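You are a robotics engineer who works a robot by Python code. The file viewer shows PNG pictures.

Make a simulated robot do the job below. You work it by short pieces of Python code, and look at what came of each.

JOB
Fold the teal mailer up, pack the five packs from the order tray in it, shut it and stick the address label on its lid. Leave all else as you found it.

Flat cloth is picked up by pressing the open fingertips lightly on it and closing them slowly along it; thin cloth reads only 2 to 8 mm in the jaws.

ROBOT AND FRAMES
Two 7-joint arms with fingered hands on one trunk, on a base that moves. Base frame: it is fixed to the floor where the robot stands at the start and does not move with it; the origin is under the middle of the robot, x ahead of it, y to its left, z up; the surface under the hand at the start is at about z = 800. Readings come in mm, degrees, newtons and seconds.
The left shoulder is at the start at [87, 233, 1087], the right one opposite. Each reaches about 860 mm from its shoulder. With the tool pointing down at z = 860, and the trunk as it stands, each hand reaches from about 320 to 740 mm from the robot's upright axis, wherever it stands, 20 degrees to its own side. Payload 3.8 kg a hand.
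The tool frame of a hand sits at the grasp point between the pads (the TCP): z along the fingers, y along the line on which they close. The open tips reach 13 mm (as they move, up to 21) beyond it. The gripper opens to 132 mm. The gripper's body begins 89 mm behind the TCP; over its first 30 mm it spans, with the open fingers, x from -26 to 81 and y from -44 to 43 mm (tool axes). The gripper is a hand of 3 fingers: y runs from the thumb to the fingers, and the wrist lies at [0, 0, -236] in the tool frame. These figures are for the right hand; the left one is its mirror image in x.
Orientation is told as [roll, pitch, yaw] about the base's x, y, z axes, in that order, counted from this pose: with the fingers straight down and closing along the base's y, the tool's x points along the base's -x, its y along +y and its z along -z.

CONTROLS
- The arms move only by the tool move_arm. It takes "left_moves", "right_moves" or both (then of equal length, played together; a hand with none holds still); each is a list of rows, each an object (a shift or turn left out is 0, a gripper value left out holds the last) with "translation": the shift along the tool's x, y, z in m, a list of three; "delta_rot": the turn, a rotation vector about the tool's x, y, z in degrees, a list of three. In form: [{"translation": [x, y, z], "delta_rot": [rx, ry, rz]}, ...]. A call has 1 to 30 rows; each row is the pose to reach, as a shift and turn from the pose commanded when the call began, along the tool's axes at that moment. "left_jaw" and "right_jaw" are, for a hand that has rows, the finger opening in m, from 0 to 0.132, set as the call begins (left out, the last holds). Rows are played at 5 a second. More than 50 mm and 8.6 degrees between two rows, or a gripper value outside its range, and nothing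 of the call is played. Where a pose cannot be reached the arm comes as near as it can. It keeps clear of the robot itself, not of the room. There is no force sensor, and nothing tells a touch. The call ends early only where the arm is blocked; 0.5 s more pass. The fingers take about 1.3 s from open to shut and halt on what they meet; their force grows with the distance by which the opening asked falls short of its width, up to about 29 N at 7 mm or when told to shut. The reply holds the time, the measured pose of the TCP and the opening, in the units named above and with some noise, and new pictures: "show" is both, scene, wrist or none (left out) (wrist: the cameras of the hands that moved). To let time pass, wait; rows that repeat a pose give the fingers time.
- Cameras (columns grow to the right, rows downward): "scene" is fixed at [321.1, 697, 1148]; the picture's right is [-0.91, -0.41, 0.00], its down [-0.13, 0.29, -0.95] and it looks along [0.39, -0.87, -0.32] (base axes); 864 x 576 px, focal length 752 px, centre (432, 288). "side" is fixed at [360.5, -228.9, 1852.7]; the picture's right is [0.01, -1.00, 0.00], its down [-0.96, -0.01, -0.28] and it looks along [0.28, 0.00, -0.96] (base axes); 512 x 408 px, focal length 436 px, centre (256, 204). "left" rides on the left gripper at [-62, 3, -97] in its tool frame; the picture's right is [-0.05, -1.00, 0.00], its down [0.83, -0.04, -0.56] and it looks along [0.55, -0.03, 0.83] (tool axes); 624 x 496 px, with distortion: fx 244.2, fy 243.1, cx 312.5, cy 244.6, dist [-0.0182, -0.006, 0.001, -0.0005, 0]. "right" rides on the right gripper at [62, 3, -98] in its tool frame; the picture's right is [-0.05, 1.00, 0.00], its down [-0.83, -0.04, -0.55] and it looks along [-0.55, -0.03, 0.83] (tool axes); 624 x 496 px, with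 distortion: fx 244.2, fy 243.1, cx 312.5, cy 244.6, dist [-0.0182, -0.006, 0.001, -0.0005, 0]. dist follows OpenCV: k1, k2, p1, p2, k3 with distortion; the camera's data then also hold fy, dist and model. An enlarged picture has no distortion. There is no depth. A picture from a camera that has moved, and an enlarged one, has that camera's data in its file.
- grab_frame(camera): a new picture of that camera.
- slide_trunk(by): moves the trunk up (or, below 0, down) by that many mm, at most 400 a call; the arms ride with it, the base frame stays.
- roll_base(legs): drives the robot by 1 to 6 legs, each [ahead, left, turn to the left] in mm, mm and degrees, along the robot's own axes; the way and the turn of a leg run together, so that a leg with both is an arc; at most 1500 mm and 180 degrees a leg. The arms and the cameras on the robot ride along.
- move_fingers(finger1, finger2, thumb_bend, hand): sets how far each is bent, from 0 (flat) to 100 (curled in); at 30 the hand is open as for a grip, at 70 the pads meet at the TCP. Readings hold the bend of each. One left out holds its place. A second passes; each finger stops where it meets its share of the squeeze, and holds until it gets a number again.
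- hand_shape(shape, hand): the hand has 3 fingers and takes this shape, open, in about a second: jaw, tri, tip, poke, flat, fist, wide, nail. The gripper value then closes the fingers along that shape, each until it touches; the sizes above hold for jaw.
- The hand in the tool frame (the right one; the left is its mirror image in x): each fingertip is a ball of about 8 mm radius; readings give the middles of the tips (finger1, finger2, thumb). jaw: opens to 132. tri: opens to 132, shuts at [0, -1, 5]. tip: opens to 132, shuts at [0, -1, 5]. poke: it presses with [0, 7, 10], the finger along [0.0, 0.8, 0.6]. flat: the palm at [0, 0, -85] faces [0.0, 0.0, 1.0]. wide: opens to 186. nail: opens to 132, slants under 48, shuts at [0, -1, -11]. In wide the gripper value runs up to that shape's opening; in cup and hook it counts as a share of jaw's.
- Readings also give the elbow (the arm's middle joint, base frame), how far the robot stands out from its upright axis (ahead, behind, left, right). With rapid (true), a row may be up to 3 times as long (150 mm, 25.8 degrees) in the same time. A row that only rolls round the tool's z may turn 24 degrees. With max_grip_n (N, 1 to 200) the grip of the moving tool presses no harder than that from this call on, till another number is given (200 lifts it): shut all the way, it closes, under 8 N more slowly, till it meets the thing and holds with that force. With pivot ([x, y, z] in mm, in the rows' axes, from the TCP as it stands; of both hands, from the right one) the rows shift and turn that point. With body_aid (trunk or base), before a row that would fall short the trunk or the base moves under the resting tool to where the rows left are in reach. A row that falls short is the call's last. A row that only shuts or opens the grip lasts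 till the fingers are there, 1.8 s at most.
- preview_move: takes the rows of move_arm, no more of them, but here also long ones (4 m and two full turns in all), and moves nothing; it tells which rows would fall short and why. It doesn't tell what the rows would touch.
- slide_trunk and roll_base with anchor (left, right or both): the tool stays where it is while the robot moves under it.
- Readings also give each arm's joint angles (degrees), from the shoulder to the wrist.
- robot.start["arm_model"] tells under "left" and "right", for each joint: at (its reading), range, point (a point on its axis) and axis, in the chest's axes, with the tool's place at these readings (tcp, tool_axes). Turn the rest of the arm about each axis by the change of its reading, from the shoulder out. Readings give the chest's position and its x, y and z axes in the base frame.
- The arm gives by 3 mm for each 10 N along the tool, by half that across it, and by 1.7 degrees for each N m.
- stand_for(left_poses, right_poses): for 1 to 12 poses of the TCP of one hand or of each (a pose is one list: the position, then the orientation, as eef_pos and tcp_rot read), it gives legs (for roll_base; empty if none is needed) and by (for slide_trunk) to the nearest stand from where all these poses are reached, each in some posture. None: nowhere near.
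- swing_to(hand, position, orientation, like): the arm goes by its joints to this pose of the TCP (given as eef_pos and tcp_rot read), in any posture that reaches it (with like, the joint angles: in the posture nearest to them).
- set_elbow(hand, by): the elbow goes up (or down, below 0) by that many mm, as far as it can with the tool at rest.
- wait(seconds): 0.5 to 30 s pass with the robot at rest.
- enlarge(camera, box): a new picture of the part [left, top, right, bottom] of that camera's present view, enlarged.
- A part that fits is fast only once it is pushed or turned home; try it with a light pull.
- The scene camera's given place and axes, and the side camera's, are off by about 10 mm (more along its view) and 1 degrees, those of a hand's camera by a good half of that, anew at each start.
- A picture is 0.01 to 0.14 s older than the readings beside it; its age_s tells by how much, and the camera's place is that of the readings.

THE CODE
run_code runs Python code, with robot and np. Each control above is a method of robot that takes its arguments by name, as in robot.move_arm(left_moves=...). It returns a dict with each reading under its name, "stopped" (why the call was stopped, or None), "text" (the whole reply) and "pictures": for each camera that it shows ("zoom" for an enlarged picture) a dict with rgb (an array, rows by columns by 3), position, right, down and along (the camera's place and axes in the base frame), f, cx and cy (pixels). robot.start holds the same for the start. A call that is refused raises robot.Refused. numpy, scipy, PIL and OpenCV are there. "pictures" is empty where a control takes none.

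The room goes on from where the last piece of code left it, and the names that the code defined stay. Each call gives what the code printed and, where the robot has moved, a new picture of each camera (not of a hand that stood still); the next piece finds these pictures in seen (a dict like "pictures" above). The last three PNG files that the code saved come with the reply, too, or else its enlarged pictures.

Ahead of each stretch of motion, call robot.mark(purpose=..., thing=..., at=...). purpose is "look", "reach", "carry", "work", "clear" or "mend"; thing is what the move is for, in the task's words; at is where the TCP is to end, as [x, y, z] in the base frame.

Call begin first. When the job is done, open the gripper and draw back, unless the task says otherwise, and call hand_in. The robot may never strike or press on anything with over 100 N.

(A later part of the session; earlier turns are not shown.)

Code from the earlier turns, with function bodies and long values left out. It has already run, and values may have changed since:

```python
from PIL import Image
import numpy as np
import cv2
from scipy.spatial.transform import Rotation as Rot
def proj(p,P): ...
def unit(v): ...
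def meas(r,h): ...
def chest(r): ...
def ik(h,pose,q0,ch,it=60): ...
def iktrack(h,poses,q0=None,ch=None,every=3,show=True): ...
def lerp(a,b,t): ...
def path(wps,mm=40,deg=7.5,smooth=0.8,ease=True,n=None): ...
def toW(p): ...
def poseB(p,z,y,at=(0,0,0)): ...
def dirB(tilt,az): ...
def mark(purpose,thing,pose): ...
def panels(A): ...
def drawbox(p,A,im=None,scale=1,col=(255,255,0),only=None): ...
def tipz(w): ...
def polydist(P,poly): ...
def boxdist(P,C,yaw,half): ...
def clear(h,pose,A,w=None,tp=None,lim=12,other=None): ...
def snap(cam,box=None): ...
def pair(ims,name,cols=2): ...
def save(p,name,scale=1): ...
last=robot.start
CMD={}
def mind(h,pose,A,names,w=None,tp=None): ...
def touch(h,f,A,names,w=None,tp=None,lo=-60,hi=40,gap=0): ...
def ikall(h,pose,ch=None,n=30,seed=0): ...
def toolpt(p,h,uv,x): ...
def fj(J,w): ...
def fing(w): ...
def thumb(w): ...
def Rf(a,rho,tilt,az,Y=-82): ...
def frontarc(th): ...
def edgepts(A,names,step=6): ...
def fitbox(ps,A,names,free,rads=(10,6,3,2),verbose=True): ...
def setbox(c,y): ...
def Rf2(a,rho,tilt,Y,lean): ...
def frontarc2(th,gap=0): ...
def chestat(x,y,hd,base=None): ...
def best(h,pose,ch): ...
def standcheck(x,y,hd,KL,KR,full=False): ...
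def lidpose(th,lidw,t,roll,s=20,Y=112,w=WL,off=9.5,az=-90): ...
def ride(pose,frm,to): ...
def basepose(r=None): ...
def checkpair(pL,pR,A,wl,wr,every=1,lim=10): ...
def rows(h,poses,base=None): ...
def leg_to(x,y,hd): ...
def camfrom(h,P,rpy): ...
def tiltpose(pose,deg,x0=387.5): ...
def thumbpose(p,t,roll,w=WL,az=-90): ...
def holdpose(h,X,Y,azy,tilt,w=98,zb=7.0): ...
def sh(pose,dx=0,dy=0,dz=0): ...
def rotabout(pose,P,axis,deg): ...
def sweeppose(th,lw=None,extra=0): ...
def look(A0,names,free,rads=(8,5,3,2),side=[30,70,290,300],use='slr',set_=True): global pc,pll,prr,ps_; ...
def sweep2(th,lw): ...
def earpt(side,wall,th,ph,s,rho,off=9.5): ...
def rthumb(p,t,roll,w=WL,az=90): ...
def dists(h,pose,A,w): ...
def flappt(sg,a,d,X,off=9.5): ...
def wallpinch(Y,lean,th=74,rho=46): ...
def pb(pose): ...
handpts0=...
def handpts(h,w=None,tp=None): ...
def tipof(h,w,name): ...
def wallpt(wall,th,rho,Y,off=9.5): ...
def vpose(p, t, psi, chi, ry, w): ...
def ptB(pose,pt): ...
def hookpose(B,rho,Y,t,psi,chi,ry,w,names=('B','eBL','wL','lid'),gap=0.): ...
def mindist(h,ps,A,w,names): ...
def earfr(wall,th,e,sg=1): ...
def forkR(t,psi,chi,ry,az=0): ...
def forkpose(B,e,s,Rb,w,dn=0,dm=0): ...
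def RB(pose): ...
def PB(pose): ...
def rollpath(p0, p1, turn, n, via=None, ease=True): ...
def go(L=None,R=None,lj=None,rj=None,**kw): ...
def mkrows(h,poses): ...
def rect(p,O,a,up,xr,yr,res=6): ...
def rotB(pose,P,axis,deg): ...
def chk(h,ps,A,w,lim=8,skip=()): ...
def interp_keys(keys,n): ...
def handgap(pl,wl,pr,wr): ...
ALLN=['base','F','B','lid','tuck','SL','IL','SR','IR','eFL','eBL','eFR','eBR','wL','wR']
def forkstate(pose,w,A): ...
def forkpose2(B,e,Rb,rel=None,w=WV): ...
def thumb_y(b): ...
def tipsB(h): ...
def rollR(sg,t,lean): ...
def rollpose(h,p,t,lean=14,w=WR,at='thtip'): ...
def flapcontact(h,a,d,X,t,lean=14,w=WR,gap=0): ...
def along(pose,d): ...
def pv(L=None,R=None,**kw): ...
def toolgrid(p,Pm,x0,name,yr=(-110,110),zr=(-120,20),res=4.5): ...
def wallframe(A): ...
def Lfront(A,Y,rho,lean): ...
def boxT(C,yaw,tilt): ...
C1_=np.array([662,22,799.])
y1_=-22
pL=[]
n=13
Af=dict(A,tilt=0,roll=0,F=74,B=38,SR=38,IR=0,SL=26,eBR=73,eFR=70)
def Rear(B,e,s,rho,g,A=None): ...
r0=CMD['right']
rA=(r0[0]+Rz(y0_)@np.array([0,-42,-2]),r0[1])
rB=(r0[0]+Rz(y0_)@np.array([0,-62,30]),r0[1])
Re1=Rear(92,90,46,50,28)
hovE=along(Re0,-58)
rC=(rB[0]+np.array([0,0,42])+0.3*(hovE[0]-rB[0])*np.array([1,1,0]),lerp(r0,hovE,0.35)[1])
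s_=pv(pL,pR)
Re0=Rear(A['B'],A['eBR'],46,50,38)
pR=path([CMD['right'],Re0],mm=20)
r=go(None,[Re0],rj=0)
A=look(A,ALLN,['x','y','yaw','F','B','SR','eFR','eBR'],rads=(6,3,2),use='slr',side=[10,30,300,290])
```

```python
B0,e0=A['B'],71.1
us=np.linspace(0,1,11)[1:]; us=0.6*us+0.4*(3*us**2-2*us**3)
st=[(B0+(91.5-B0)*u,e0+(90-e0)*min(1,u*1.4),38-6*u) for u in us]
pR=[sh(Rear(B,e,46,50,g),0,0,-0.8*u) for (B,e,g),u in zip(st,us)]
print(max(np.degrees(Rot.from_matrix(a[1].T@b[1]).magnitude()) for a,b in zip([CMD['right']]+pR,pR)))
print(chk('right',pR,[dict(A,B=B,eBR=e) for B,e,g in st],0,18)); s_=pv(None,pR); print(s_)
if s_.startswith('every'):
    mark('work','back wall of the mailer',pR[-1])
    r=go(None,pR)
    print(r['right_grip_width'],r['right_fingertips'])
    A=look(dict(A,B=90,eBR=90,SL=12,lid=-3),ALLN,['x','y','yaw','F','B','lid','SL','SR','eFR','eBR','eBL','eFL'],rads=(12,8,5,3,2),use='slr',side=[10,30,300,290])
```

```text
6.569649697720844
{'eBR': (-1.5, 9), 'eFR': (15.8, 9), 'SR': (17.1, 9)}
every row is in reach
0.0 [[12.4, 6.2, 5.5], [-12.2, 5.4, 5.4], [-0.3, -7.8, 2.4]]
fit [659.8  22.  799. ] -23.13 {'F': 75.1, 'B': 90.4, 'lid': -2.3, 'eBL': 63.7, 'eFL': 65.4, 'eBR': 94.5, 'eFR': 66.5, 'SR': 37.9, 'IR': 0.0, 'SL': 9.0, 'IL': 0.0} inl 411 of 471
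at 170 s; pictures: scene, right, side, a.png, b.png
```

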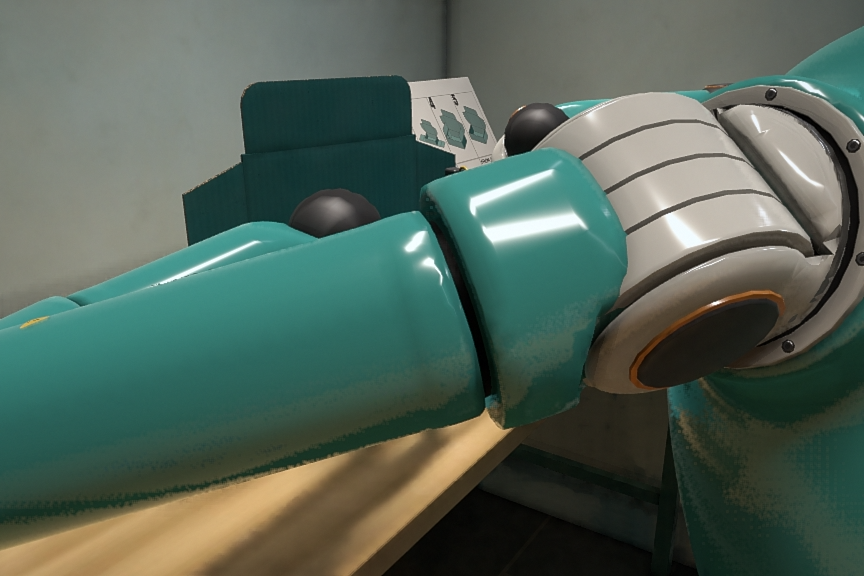

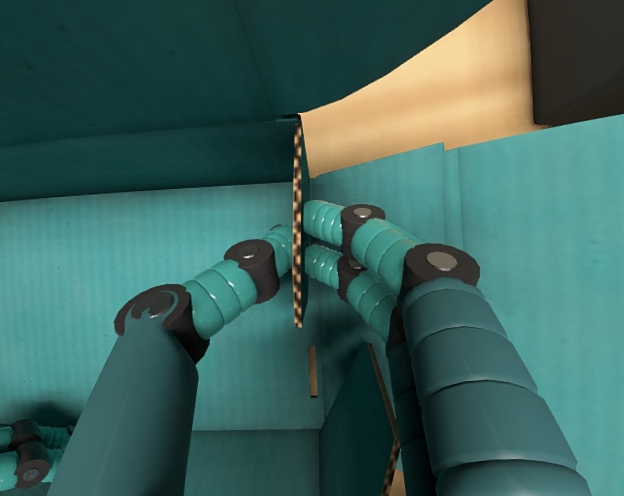

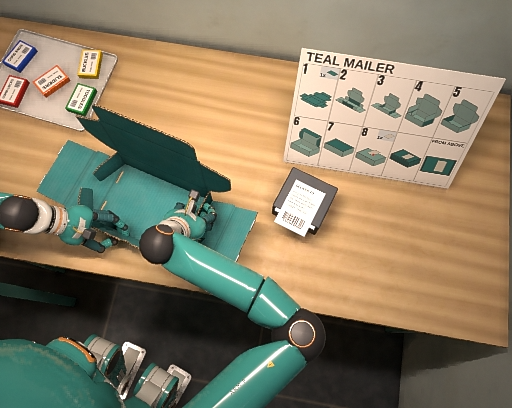

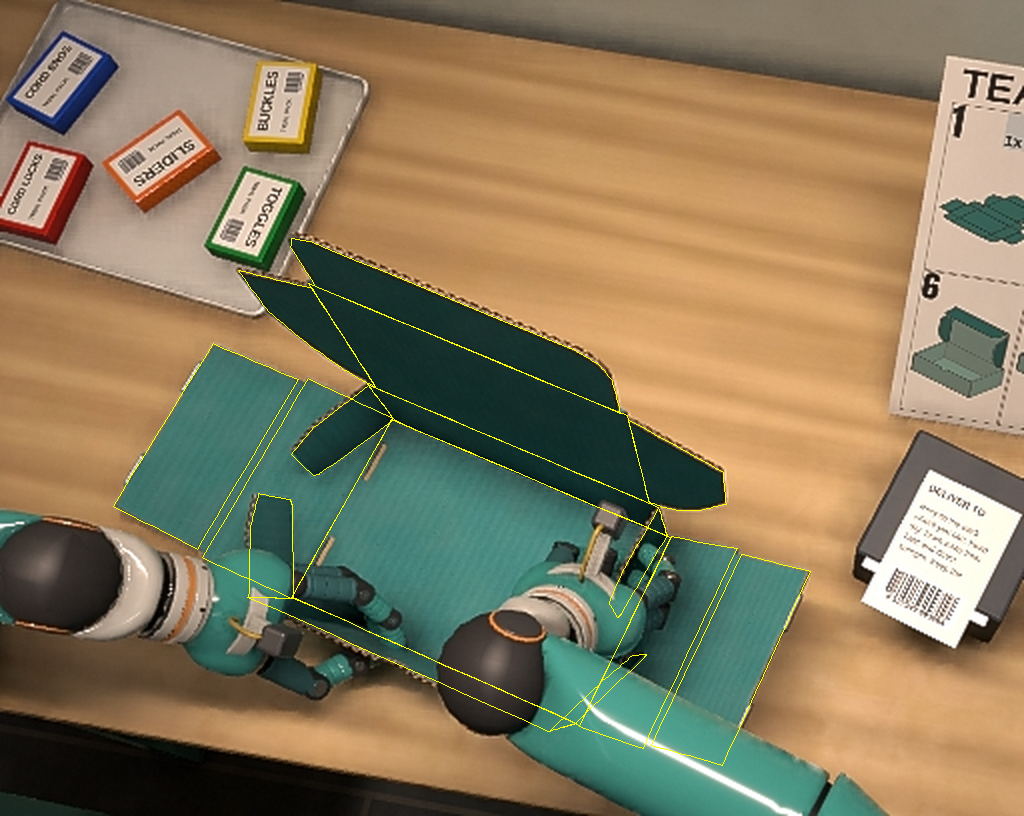

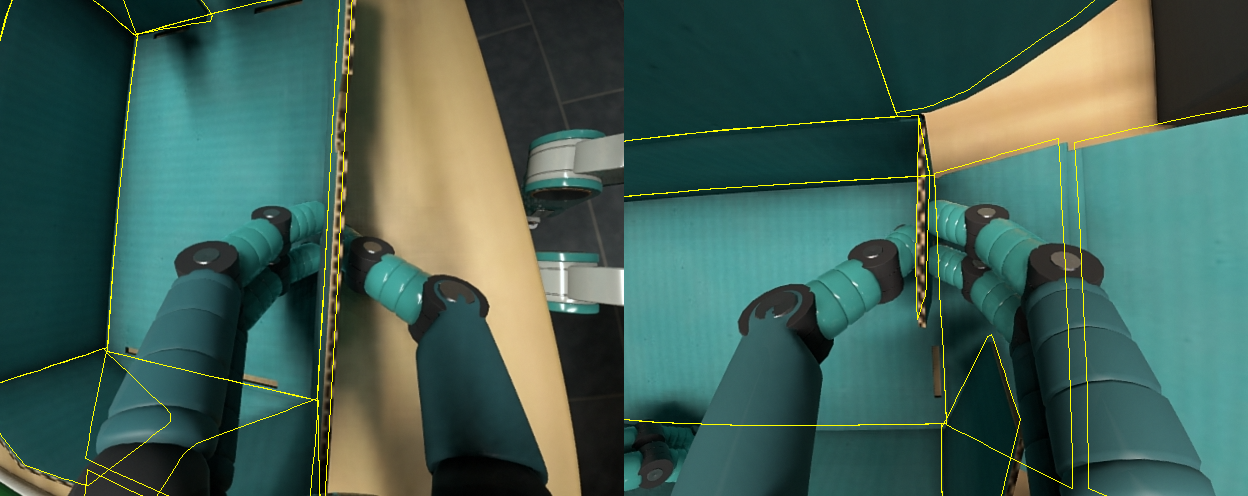

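```python
def handpts(h,w=None,tp=None):
    if w is None or w<=132: return handpts0(h,w,tp)
    P,n=handpts0(h,132); P=P.copy(); n=list(n)
    chains={'f':np.array([[91,-4.3],[85.7,-25.6],[68.7,-55.6],[31,-89.]]),'t':np.array([[89,-5.2],[84.4,-26.7],[64.5,-52.5],[30,-90.]])}
    for pre in ('f1','f2','th'):
        ch=chains[pre[0]]; base=ch[-1]; t=ch[0]-base; L=np.linalg.norm(t)
        d=np.arcsin((w/2+8.3-base[0])/L)-np.arctan2(t[0],t[1]); c,s=np.cos(d),np.sin(d)
        J=base+(ch-base)@np.array([[c,-s],[s,c]]); sg=1 if pre[0]=='f' else -1
        idx=[i for i,k in enumerate(n) if k.startswith(pre)]
        pts=[J[0]+(J[1]-J[0])*u for u in (0,.25,.5,.75)]+[J[1]+(J[2]-J[1])*u for u in (0,.2,.4,.6,.8)]+[J[2]+(J[3]-J[2])*u for u in np.arange(6)/6]
        dd=unit(J[0]-J[1]); pts.append(J[0]+dd*4+np.array([dd[1],-dd[0]])*8)
        rad=[8]*4+[8.2]*5+[9.2]+[9.5 if sg>0 else 11]*5+[2]
        for i,p_,r_ in zip(idx,pts,rad): P[i,1]=sg*p_[0]; P[i,2]=p_[1]; P[i,3]=r_
    return P,np.array(n)
print(tipof('left',186,'f1tip'),tipof('left',186,'thtip'),tipof('left',160,'f1tip'),tipof('left',160,'thtip'))
def Vpose(X,Y,z,t,psi,chi,w):
    R=forkR(t,psi,chi,0); mid=(tipof('left',w,'f1tip')+tipof('left',w,'thtip'))/2
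    return poseB([X,Y,z],R[:,2],R[:,1],at=mid)
def vinfo(ps,Av,w):
    d=dists('left',ps,Av,w)
    return {k:round(float(v),1) for k,v in d.items() if v<14}, [ptB(ps,tipof('left',w,k)).round(0).tolist() for k in('f1tip','f2tip','thtip')]
A90=dict(A,F=90,B=90,SL=9)
for w in (168,171,174):
    for psi,chi in ((-2,0),(0,-1),(1,-2)):
        ps=Vpose(0,109,44,58,psi,chi,w); print(w,psi,chi,vinfo(ps,A90,w))
for Y in (130,123,118,114):
    ps=Vpose(-6,Y,44+(Y-109)*0.62,58,0,-1,186); print(Y,vinfo(ps,A,186))
print(np.round(ik('left',ps,np.array(last['left_joint angles']),chest(last))[0]))
```

```text
[-12.   101.3  -12.63] [   0.   -101.3   -15.24] [-12.    88.3   -2.45] [  0.   -88.3   -4.72]
168 -2 0 ({'F': -2.6, 'B': -5.1, 'lid': 9.3, 'eFL': -2.6, 'eBL': -5.1, 'wL': 7.0}, [[92.0, 108.0, 50.0], [92.0, 120.0, 30.0], [-92.0, 110.0, 38.0]])
168 0 -1 ({'F': -2.6, 'B': -4.9, 'lid': 10.6, 'eFL': -2.6, 'eBL': -4.9, 'wL': 8.4}, [[92.0, 106.0, 47.0], [92.0, 118.0, 27.0], [-92.0, 112.0, 41.0]])
168 1 -2 ({'F': -2.6, 'B': -4.5, 'lid': 11.9, 'eFL': -2.6, 'eBL': -4.5, 'wL': 9.9}, [[92.0, 105.0, 45.0], [92.0, 118.0, 25.0], [-92.0, 113.0, 43.0]])
171 -2 0 ({'F': -1.5, 'B': -4.2, 'lid': 9.5, 'eFL': -1.5, 'eBL': -4.2, 'wL': 6.8}, [[94.0, 108.0, 50.0], [94.0, 120.0, 30.0], [-94.0, 110.0, 38.0]])
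171 0 -1 ({'F': -1.5, 'B': -3.8, 'lid': 10.6, 'eFL': -1.5, 'eBL': -3.8, 'wL': 8.4}, [[94.0, 106.0, 47.0], [93.0, 118.0, 27.0], [-94.0, 112.0, 41.0]])
171 1 -2 ({'F': -1.5, 'B': -4.0, 'lid': 12.0, 'eFL': -1.5, 'eBL': -4.0, 'wL': 9.7}, [[94.0, 105.0, 45.0], [93.0, 118.0, 24.0], [-94.0, 113.0, 43.0]])
174 -2 0 ({'F': -0.3, 'B': -3.2, 'lid': 9.8, 'eFL': -0.3, 'eBL': -3.2, 'wL': 6.7}, [[95.0, 108.0, 50.0], [95.0, 120.0, 30.0], [-95.0, 110.0, 38.0]])
174 0 -1 ({'F': -0.3, 'B': -3.4, 'lid': 10.8, 'eFL': -0.3, 'eBL': -3.4, 'wL': 8.4}, [[95.0, 106.0, 47.0], [95.0, 118.0, 27.0], [-95.0, 112.0, 41.0]])
174 1 -2 ({'F': -0.4, 'B': -3.6, 'lid': 12.2, 'eFL': -0.4, 'eBL': -3.6, 'wL': 9.6}, [[95.0, 105.0, 45.0], [95.0, 118.0, 24.0], [-95.0, 113.0, 43.0]])
130 ({'F': 5.6, 'B': 4.8, 'eFL': 5.6, 'eBL': 4.8, 'wL': 7.8}, [[95.0, 127.0, 60.0], [95.0, 139.0, 40.0], [-107.0, 133.0, 54.0]])
123 ({'F': 2.8, 'B': 1.7, 'lid': 13.2, 'eFL': 2.8, 'eBL': 1.7, 'wL': 7.9}, [[95.0, 120.0, 56.0], [95.0, 132.0, 35.0], [-107.0, 126.0, 50.0]])
118 ({'F': 1.0, 'B': -0.4, 'lid': 12.3, 'eFL': 1.0, 'eBL': -0.4, 'wL': 8.1}, [[95.0, 115.0, 52.0], [95.0, 127.0, 32.0], [-107.0, 121.0, 47.0]])
114 ({'F': -0.6, 'B': -2.0, 'lid': 11.5, 'eFL': -0.6, 'eBL': -2.0, 'wL': 8.2}, [[95.0, 111.0, 50.0], [95.0, 123.0, 30.0], [-107.0, 117.0, 44.0]])
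[  51.   66.  -23.  101.  -62.   63. -153.]
at 170 s; pictures: none, as the robot has not moved
```

```python
TV=58
preV=Vpose(-6,152,66,TV,-1.5,-0.5,186)
l0=CMD['left']; l1=along(l0,-30); l2=along(l0,-68); l3=sh(along(l0,-100),6,0,4)
pL1=[along(l0,-2),along(l0,-12),l1,l2,l3]
m1=Vpose(-62,138,126,48,4,-2,186); m2=Vpose(-30,185,112,54,1,-1,186); m3=Vpose(-8,180,84,TV,-1.5,-0.5,186)
pL2=path([l3,m1,m2,m3,preV],mm=30)
print(len(pL2),chk('left',pL1,A,36,16),chk('left',pL2,A,186,16),chk('left',pL2[:4],A,100,16),pv(pL1+pL2))
print(min(handgap(p_,186,CMD['right'],0) for p_ in pL2))
iktrack('left',pL1+pL2,every=5);
```

```text
9 {'base': (13.2, 0), 'F': (11.6, 0), 'eFL': (13.7, 0), 'table': (6.8, 0)} {'wL': (6.0, 5)} {} every row is in reach
163.7164014743409
l 0 [  63.   71.  -41.  137. -113.   59. -105.] err 0.2 elbow [625. 535. 980.] wrist [ 595.  239. 1010.]
l 3 [  50.   68.  -14.  141. -101.   73. -112.] err 4.6 elbow [598. 559. 953.] wrist [ 598.  280. 1061.]
l 4 [  49.   73.   -7.  141.  -93.   73. -113.] err 3.7 elbow [596. 575. 978.] wrist [ 603.  298. 1090.]
l 5 [  48.   73.   -6.  138.  -88.   73. -117.] err 0.2 elbow [593. 578. 978.] wrist [ 620.  302. 1090.]
l 10 [  44.   63.    1.  105.  -67.   84. -143.] err 0.1 elbow [581. 562. 926.] wrist [ 775.  362. 1034.]
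l 13 [  44.   52.    2.  101.  -76.   84. -148.] err 0.1 elbow [570. 524. 873.] wrist [784. 343. 978.]
at 170 s; pictures: scene, side
```

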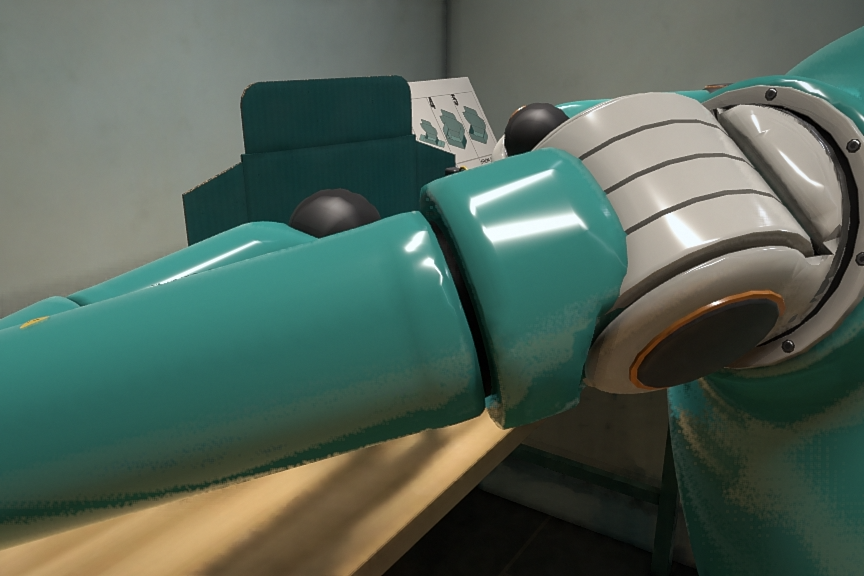

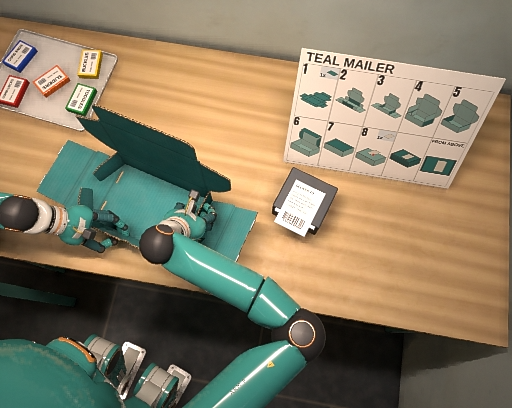

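```python
m1=Vpose(-70,145,124,48,4,-2,186); m2=Vpose(-42,200,104,54,1,-1,186); m3=Vpose(-9,188,78,TV,-1.5,-0.5,186)
pL2=path([l3,m1,m2,m3,preV],mm=30)
c_=chk('left',pL2,A,186,14); print(len(pL2),c_)
assert not c_
mark('clear','front wall of the mailer',l3)
r=go(pL1,lj=36); print(r['left_elbow'],r['left_joint angles'],r['left_grip_width'])
mark('reach','left corners of the front and back walls',preV)
r=go(pL2[:5],lj=186); print(r['left_elbow'],r['left_joint angles'],r['left_grip_width']) if False else None
print(r['left_elbow'],r['left_joint angles'],r['left_grip_width'])
if r['left_elbow'][2]>950:
    r=go(pL2[5:]); print(r['left_elbow'],r['left_joint angles'],r['left_grip_width'],r['left_fingertips'])
A=look(A,ALLN,['x','y','yaw','F','B','lid','SL','SR','eFR','eBR','eBL','eFL'],rads=(8,5,3,2),use='slr',side=[10,30,300,290])
print(tipsB('left'))
```

```text
10 {}
[592.4, 596.5, 1078.4] [60.8, 91.5, -26.2, 142.8, -88.5, 53.0, -112.1] 36.9
[582.7, 606.3, 1048.6] [49.6, 88.4, -21.3, 112.7, -48.3, 63.3, -151.1] 185.2
[597.9, 574.0, 983.5] [50.8, 75.3, -25.0, 101.4, -52.4, 60.8, -159.2] 185.2 [[-12.2, 100.5, -12.2], [12.7, 101.5, -11.7], [0.3, -102.6, -14.9]]
fit [660.5  28.  799. ] -23.75 {'F': 74.0, 'B': 90.5, 'lid': -2.7, 'eBL': 64.1, 'eFL': 66.4, 'eBR': 89.8, 'eFR': 64.1, 'SR': 37.6, 'IR': 0.0, 'SL': 9.2, 'IL': 0.0} inl 487 of 562
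[array([ 93.3, 143.3,  71.5]), array([ 94.1, 156.1,  50.1]), array([-109.9,  145.8,   60.6])]
at 175 s; pictures: scene, left, side, a.png, b.png
```

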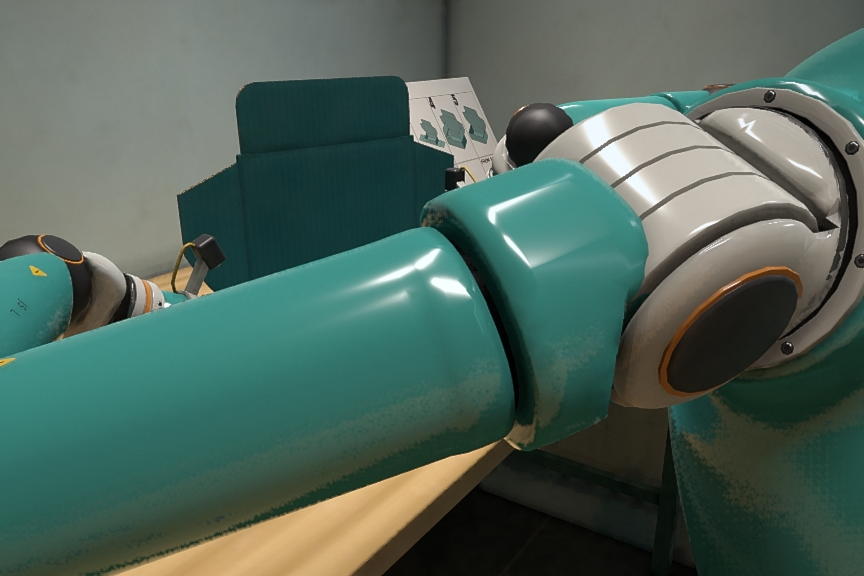

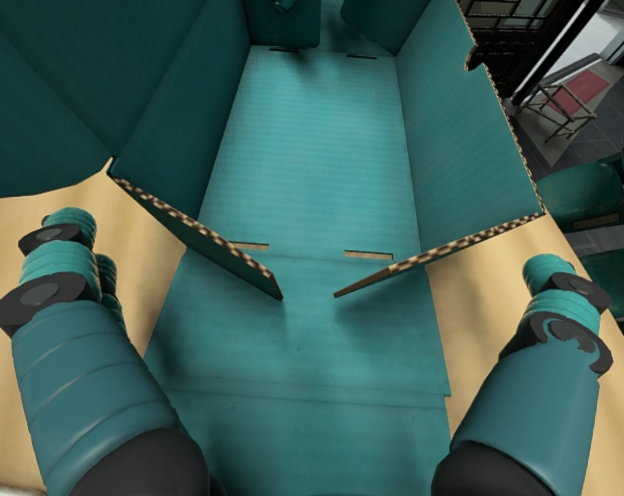

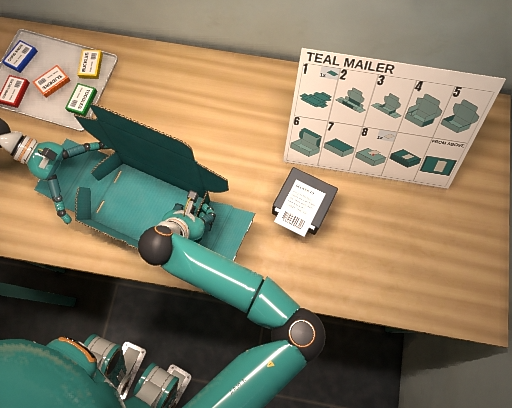

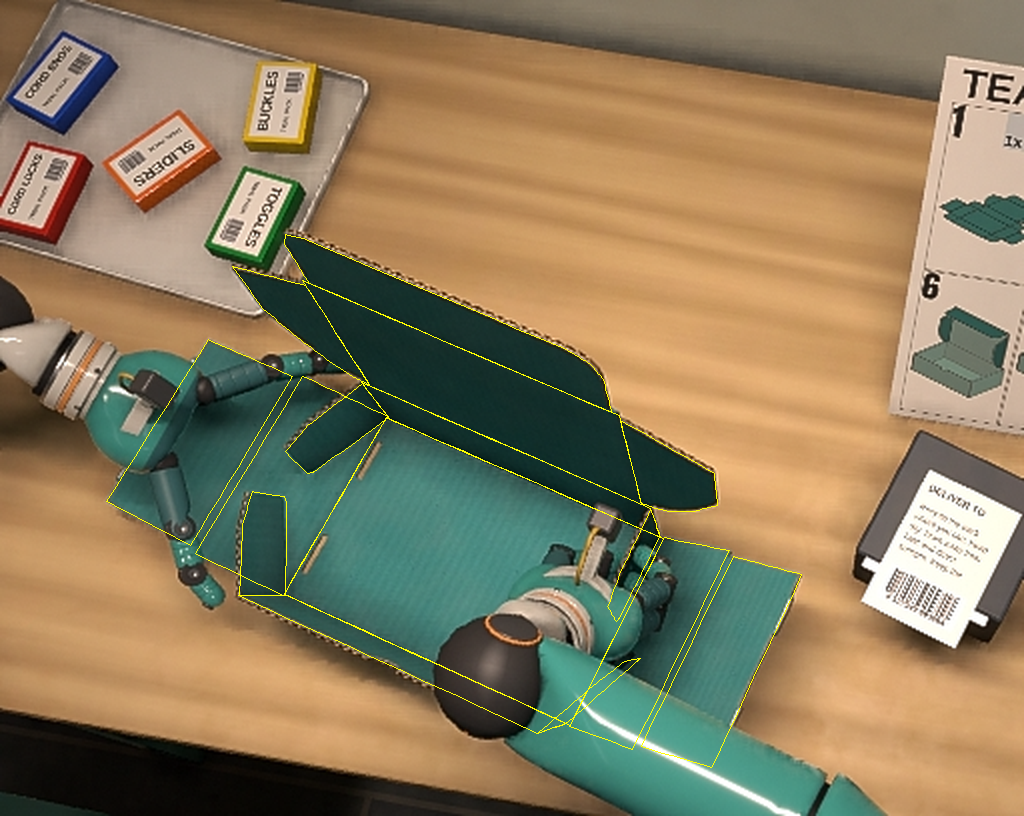

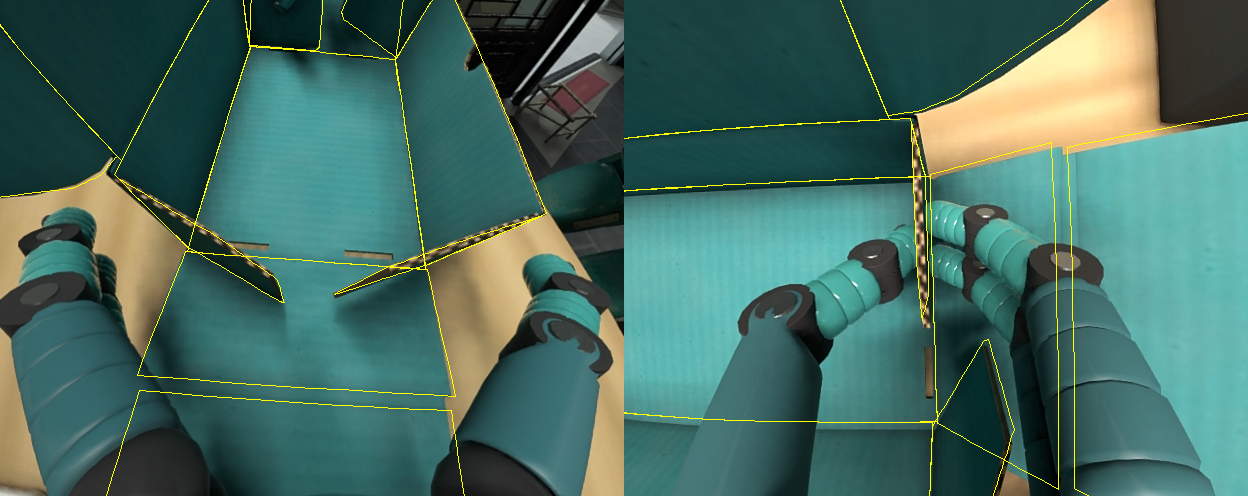

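```python
pl_=snap('left')
Pm=meas(last,'left')
def showtips(p,h,name,A=None,scale=2):
    Pm=meas(last,h); im=cv2.resize(p['rgb'],None,fx=scale,fy=scale,interpolation=cv2.INTER_CUBIC); im=np.clip(im*1.4,0,255).astype(np.uint8)
    for t in last[h+'_fingertips']:
        Wp=(Pm[0]+Pm[1]@np.array(t))[None]; u=np.array(proj(p,Wp)).reshape(2); d=np.linalg.norm(Wp[0]-p['position'])
        cv2.circle(im,(int(u[0]*scale+scale/2),int(u[1]*scale+scale/2)),int(scale*8*p['f']/d),(255,0,0),1)
    if A is not None:
        for k,poly in panels(A).items():
            pts=np.vstack([poly[i]+(poly[(i+1)%len(poly)]-poly[i])*u for i in range(len(poly)) for u in np.linspace(0,1,12)])
            W=np.array([toW(q) for q in pts]); ok=((W-p['position'])@p['along'])>0.45*np.linalg.norm(W-p['position'],axis=1)
            uv=np.array(proj(p,W)).reshape(-1,2)*scale+scale/2
            for i in range(len(uv)-1):
                if ok[i] and ok[i+1]: cv2.line(im,tuple(np.round(uv[i]).astype(int)),tuple(np.round(uv[i+1]).astype(int)),(255,255,0),1)
    Image.fromarray(im).save(name)
showtips(pl_,'left','c.png',A)
```

```text
at 175 s; pictures: c.png
```

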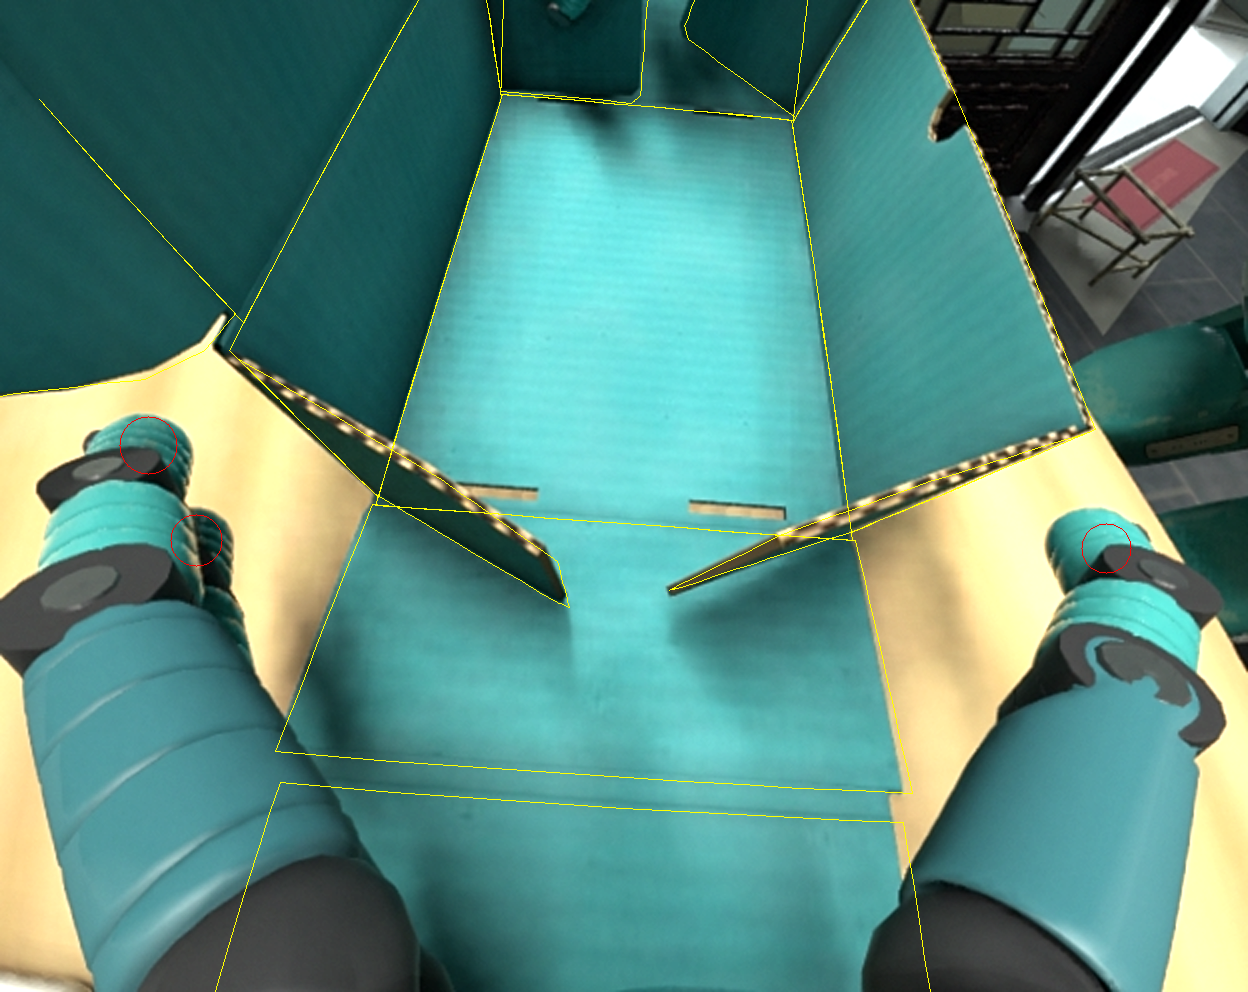

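```python
def Vp(X,Y,w,psi=-0.5,chi=0.0,z=None): return Vpose(X,Y,44.5+(Y-111)*0.62 if z is None else z,TV,psi,chi,w)
v1=Vp(-5.8,134,186); v2=Vp(-5.5,123,186); v3=Vp(-5,116,186)
print(vinfo(v3,A,186),vinfo(Vp(0.5,111,172),A90,172))
r=go([lerp(CMD['left'],v1,0.6),v1,v2,lerp(v2,v3,0.6),v3])
print(r['left_joint angles'],r['left_fingertips'])
A=look(A,ALLN,['x','y','yaw','F','B','SL','SR','eFR','eBR','eBL','eFL'],rads=(6,3,2),use='slr',side=[10,30,300,290])
print(tipsB('left')); showtips(snap('left'),'left','c.png',A)
```

```text
({'F': -0.9, 'B': -0.4, 'lid': 11.2, 'eFL': -0.9, 'eBL': -0.4, 'wL': 7.2}, [[96.0, 112.0, 52.0], [96.0, 125.0, 32.0], [-106.0, 120.0, 43.0]]) ({'F': -0.6, 'B': -2.8, 'lid': 10.4, 'eFL': -0.6, 'eBL': -2.8, 'wL': 7.3}, [[95.0, 107.0, 49.0], [95.0, 120.0, 29.0], [-94.0, 115.0, 40.0]])
[53.4, 70.8, -28.5, 100.9, -56.2, 59.6, -157.9] [[-12.2, 102.1, -12.5], [12.7, 101.5, -11.7], [0.3, -103.3, -16.5]]
fit [659.5  27.4 799. ] -23.42 {'F': 74.8, 'B': 90.6, 'lid': -2.7, 'eBL': 64.3, 'eFL': 65.6, 'eBR': 90.9, 'eFR': 66.5, 'SR': 37.6, 'IR': 0.0, 'SL': 10.2, 'IL': 0.0} inl 435 of 521
[array([100.1, 113.7,  53.2]), array([ 99.6, 126.1,  31.6]), array([-105.3,  122.6,   43.2])]
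at 176 s; pictures: scene, left, side, a.png, b.png, c.png
```

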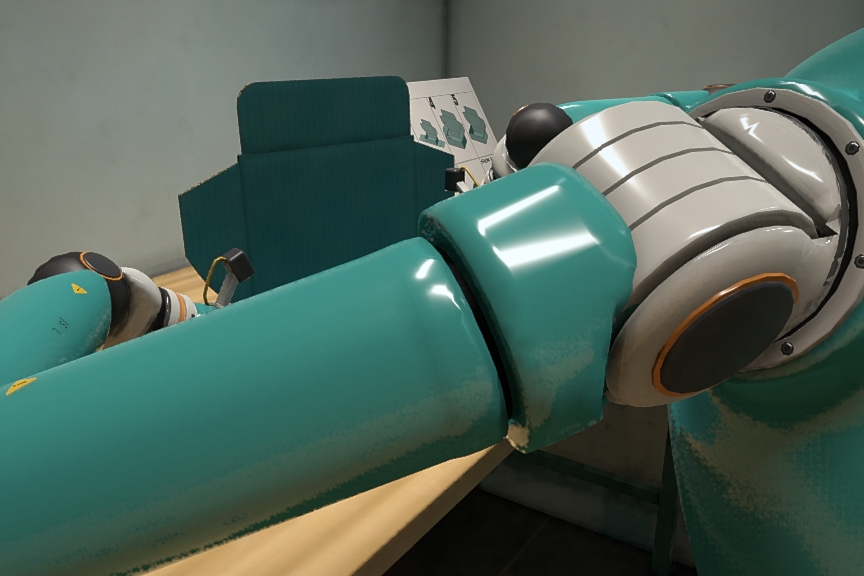

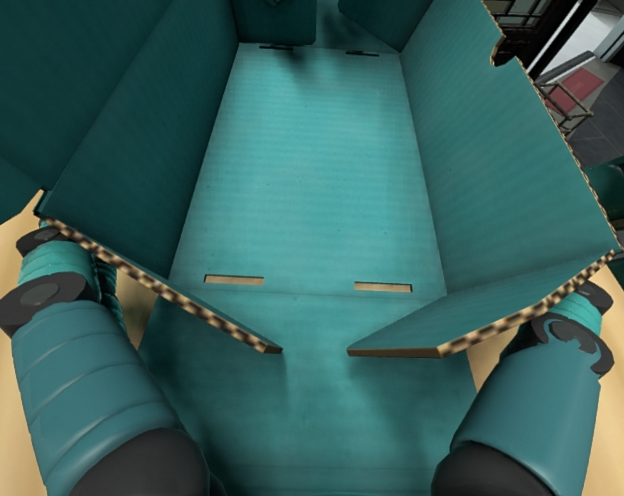

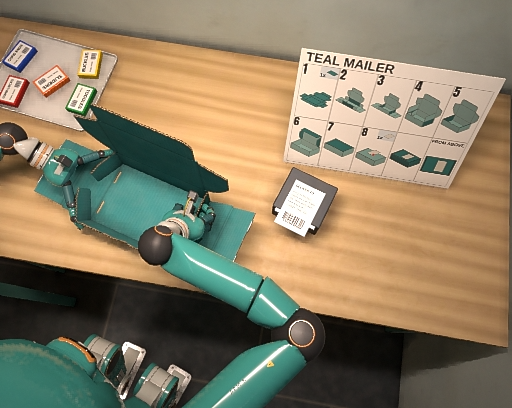

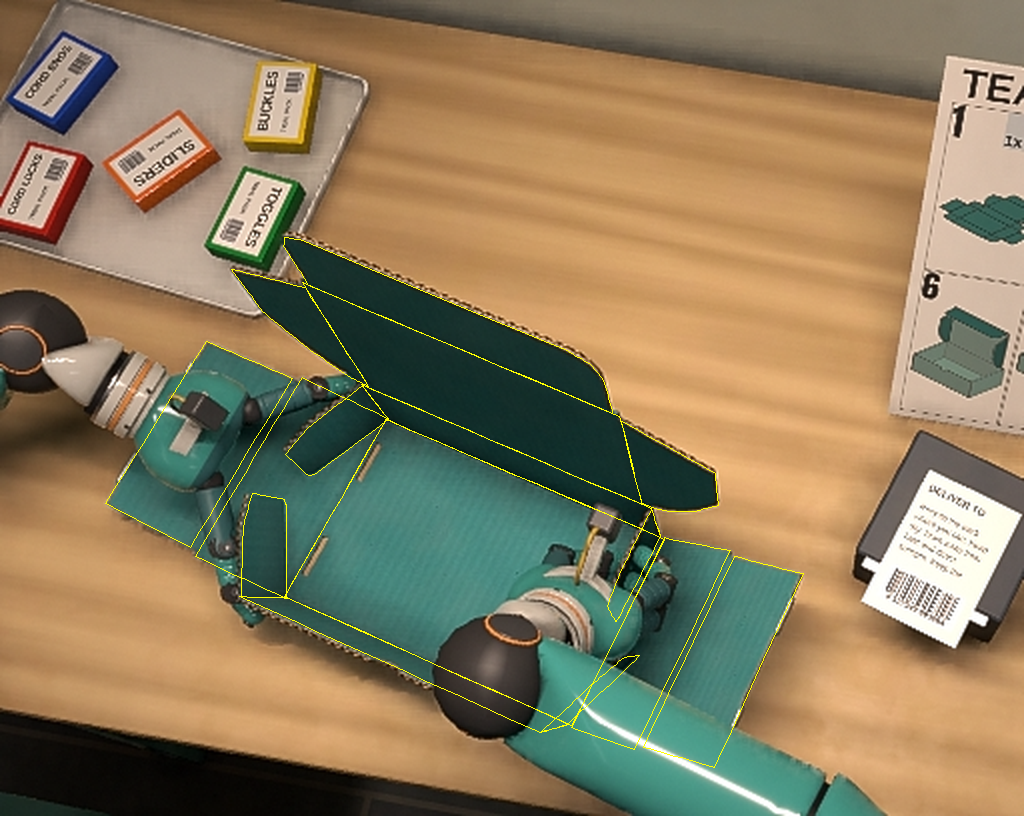

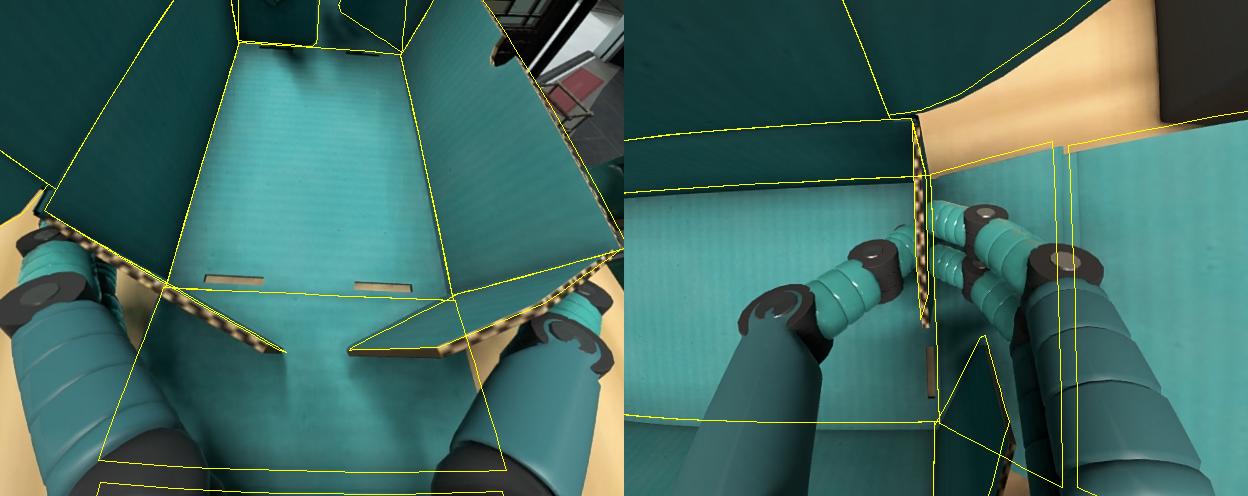

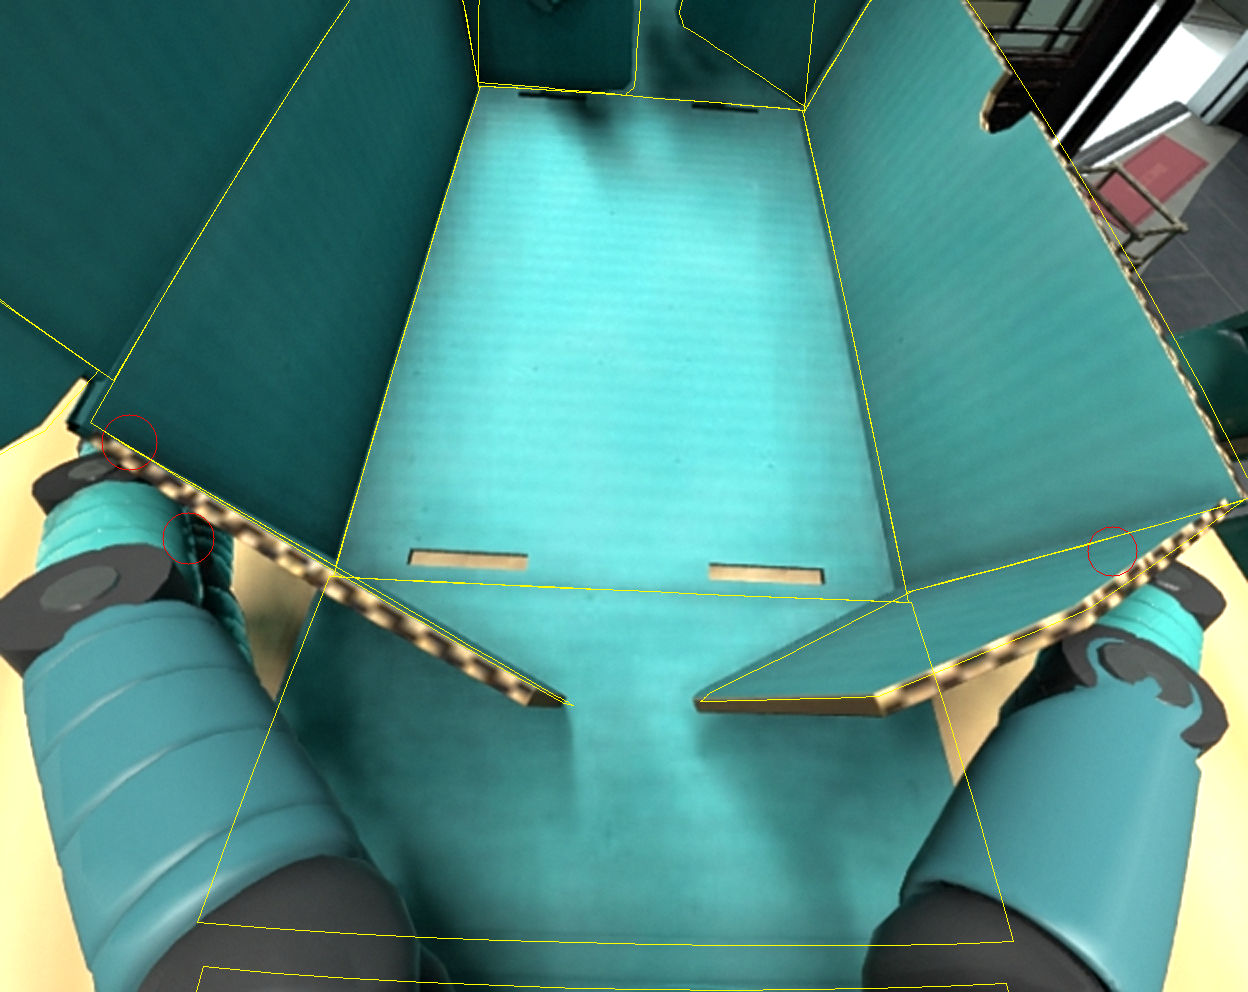

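```python
vF=Vp(2.0,110,172,psi=-2.6,chi=-0.3,z=44.5); print(vinfo(vF,A90,172))
vm=Vp(-2.5,113.5,186,psi=-1.8,chi=-0.2)
mark('work','front wall of the mailer',vF)
r=go([vm])
r=go([lerp(vm,vF,0.7),vF,vF],lj=172)
print(r['left_joint angles'],r['left_fingertips'],r['left_grip_width'])
A=look(dict(A,F=87,SR=16),ALLN,['x','y','yaw','F','B','SL','SR','eFR','eBR','eBL','eFL'],rads=(12,8,5,3,2),use='slr',side=[10,30,300,290])
print(tipsB('left')); showtips(snap('left'),'left','c.png',A)
```

```text
({'F': -2.9, 'B': -1.3, 'lid': 10.8, 'eFL': -2.9, 'eBL': -1.3, 'wL': 7.1}, [[96.0, 110.0, 51.0], [96.0, 122.0, 30.0], [-92.0, 110.0, 38.0]])
[53.4, 71.0, -28.5, 101.8, -57.4, 57.4, -155.8] [[-12.1, 89.5, -4.8], [12.0, 87.3, -2.8], [-0.1, -88.9, -6.9]] 165.6
fit [658.7  22.5 799. ] -23.14 {'F': 89.2, 'B': 93.8, 'lid': -2.7, 'eBL': 63.6, 'eFL': 65.5, 'eBR': 94.6, 'eFR': 64.7, 'SR': 13.7, 'IR': 0.0, 'SL': 3.0, 'IL': 0.0} inl 484 of 595
[array([ 90.3, 112.9,  49.9]), array([ 87.9, 123.8,  28.4]), array([-88.2, 114.9,  38.8])]
at 178 s; pictures: scene, left, side, a.png, b.png, c.png
```

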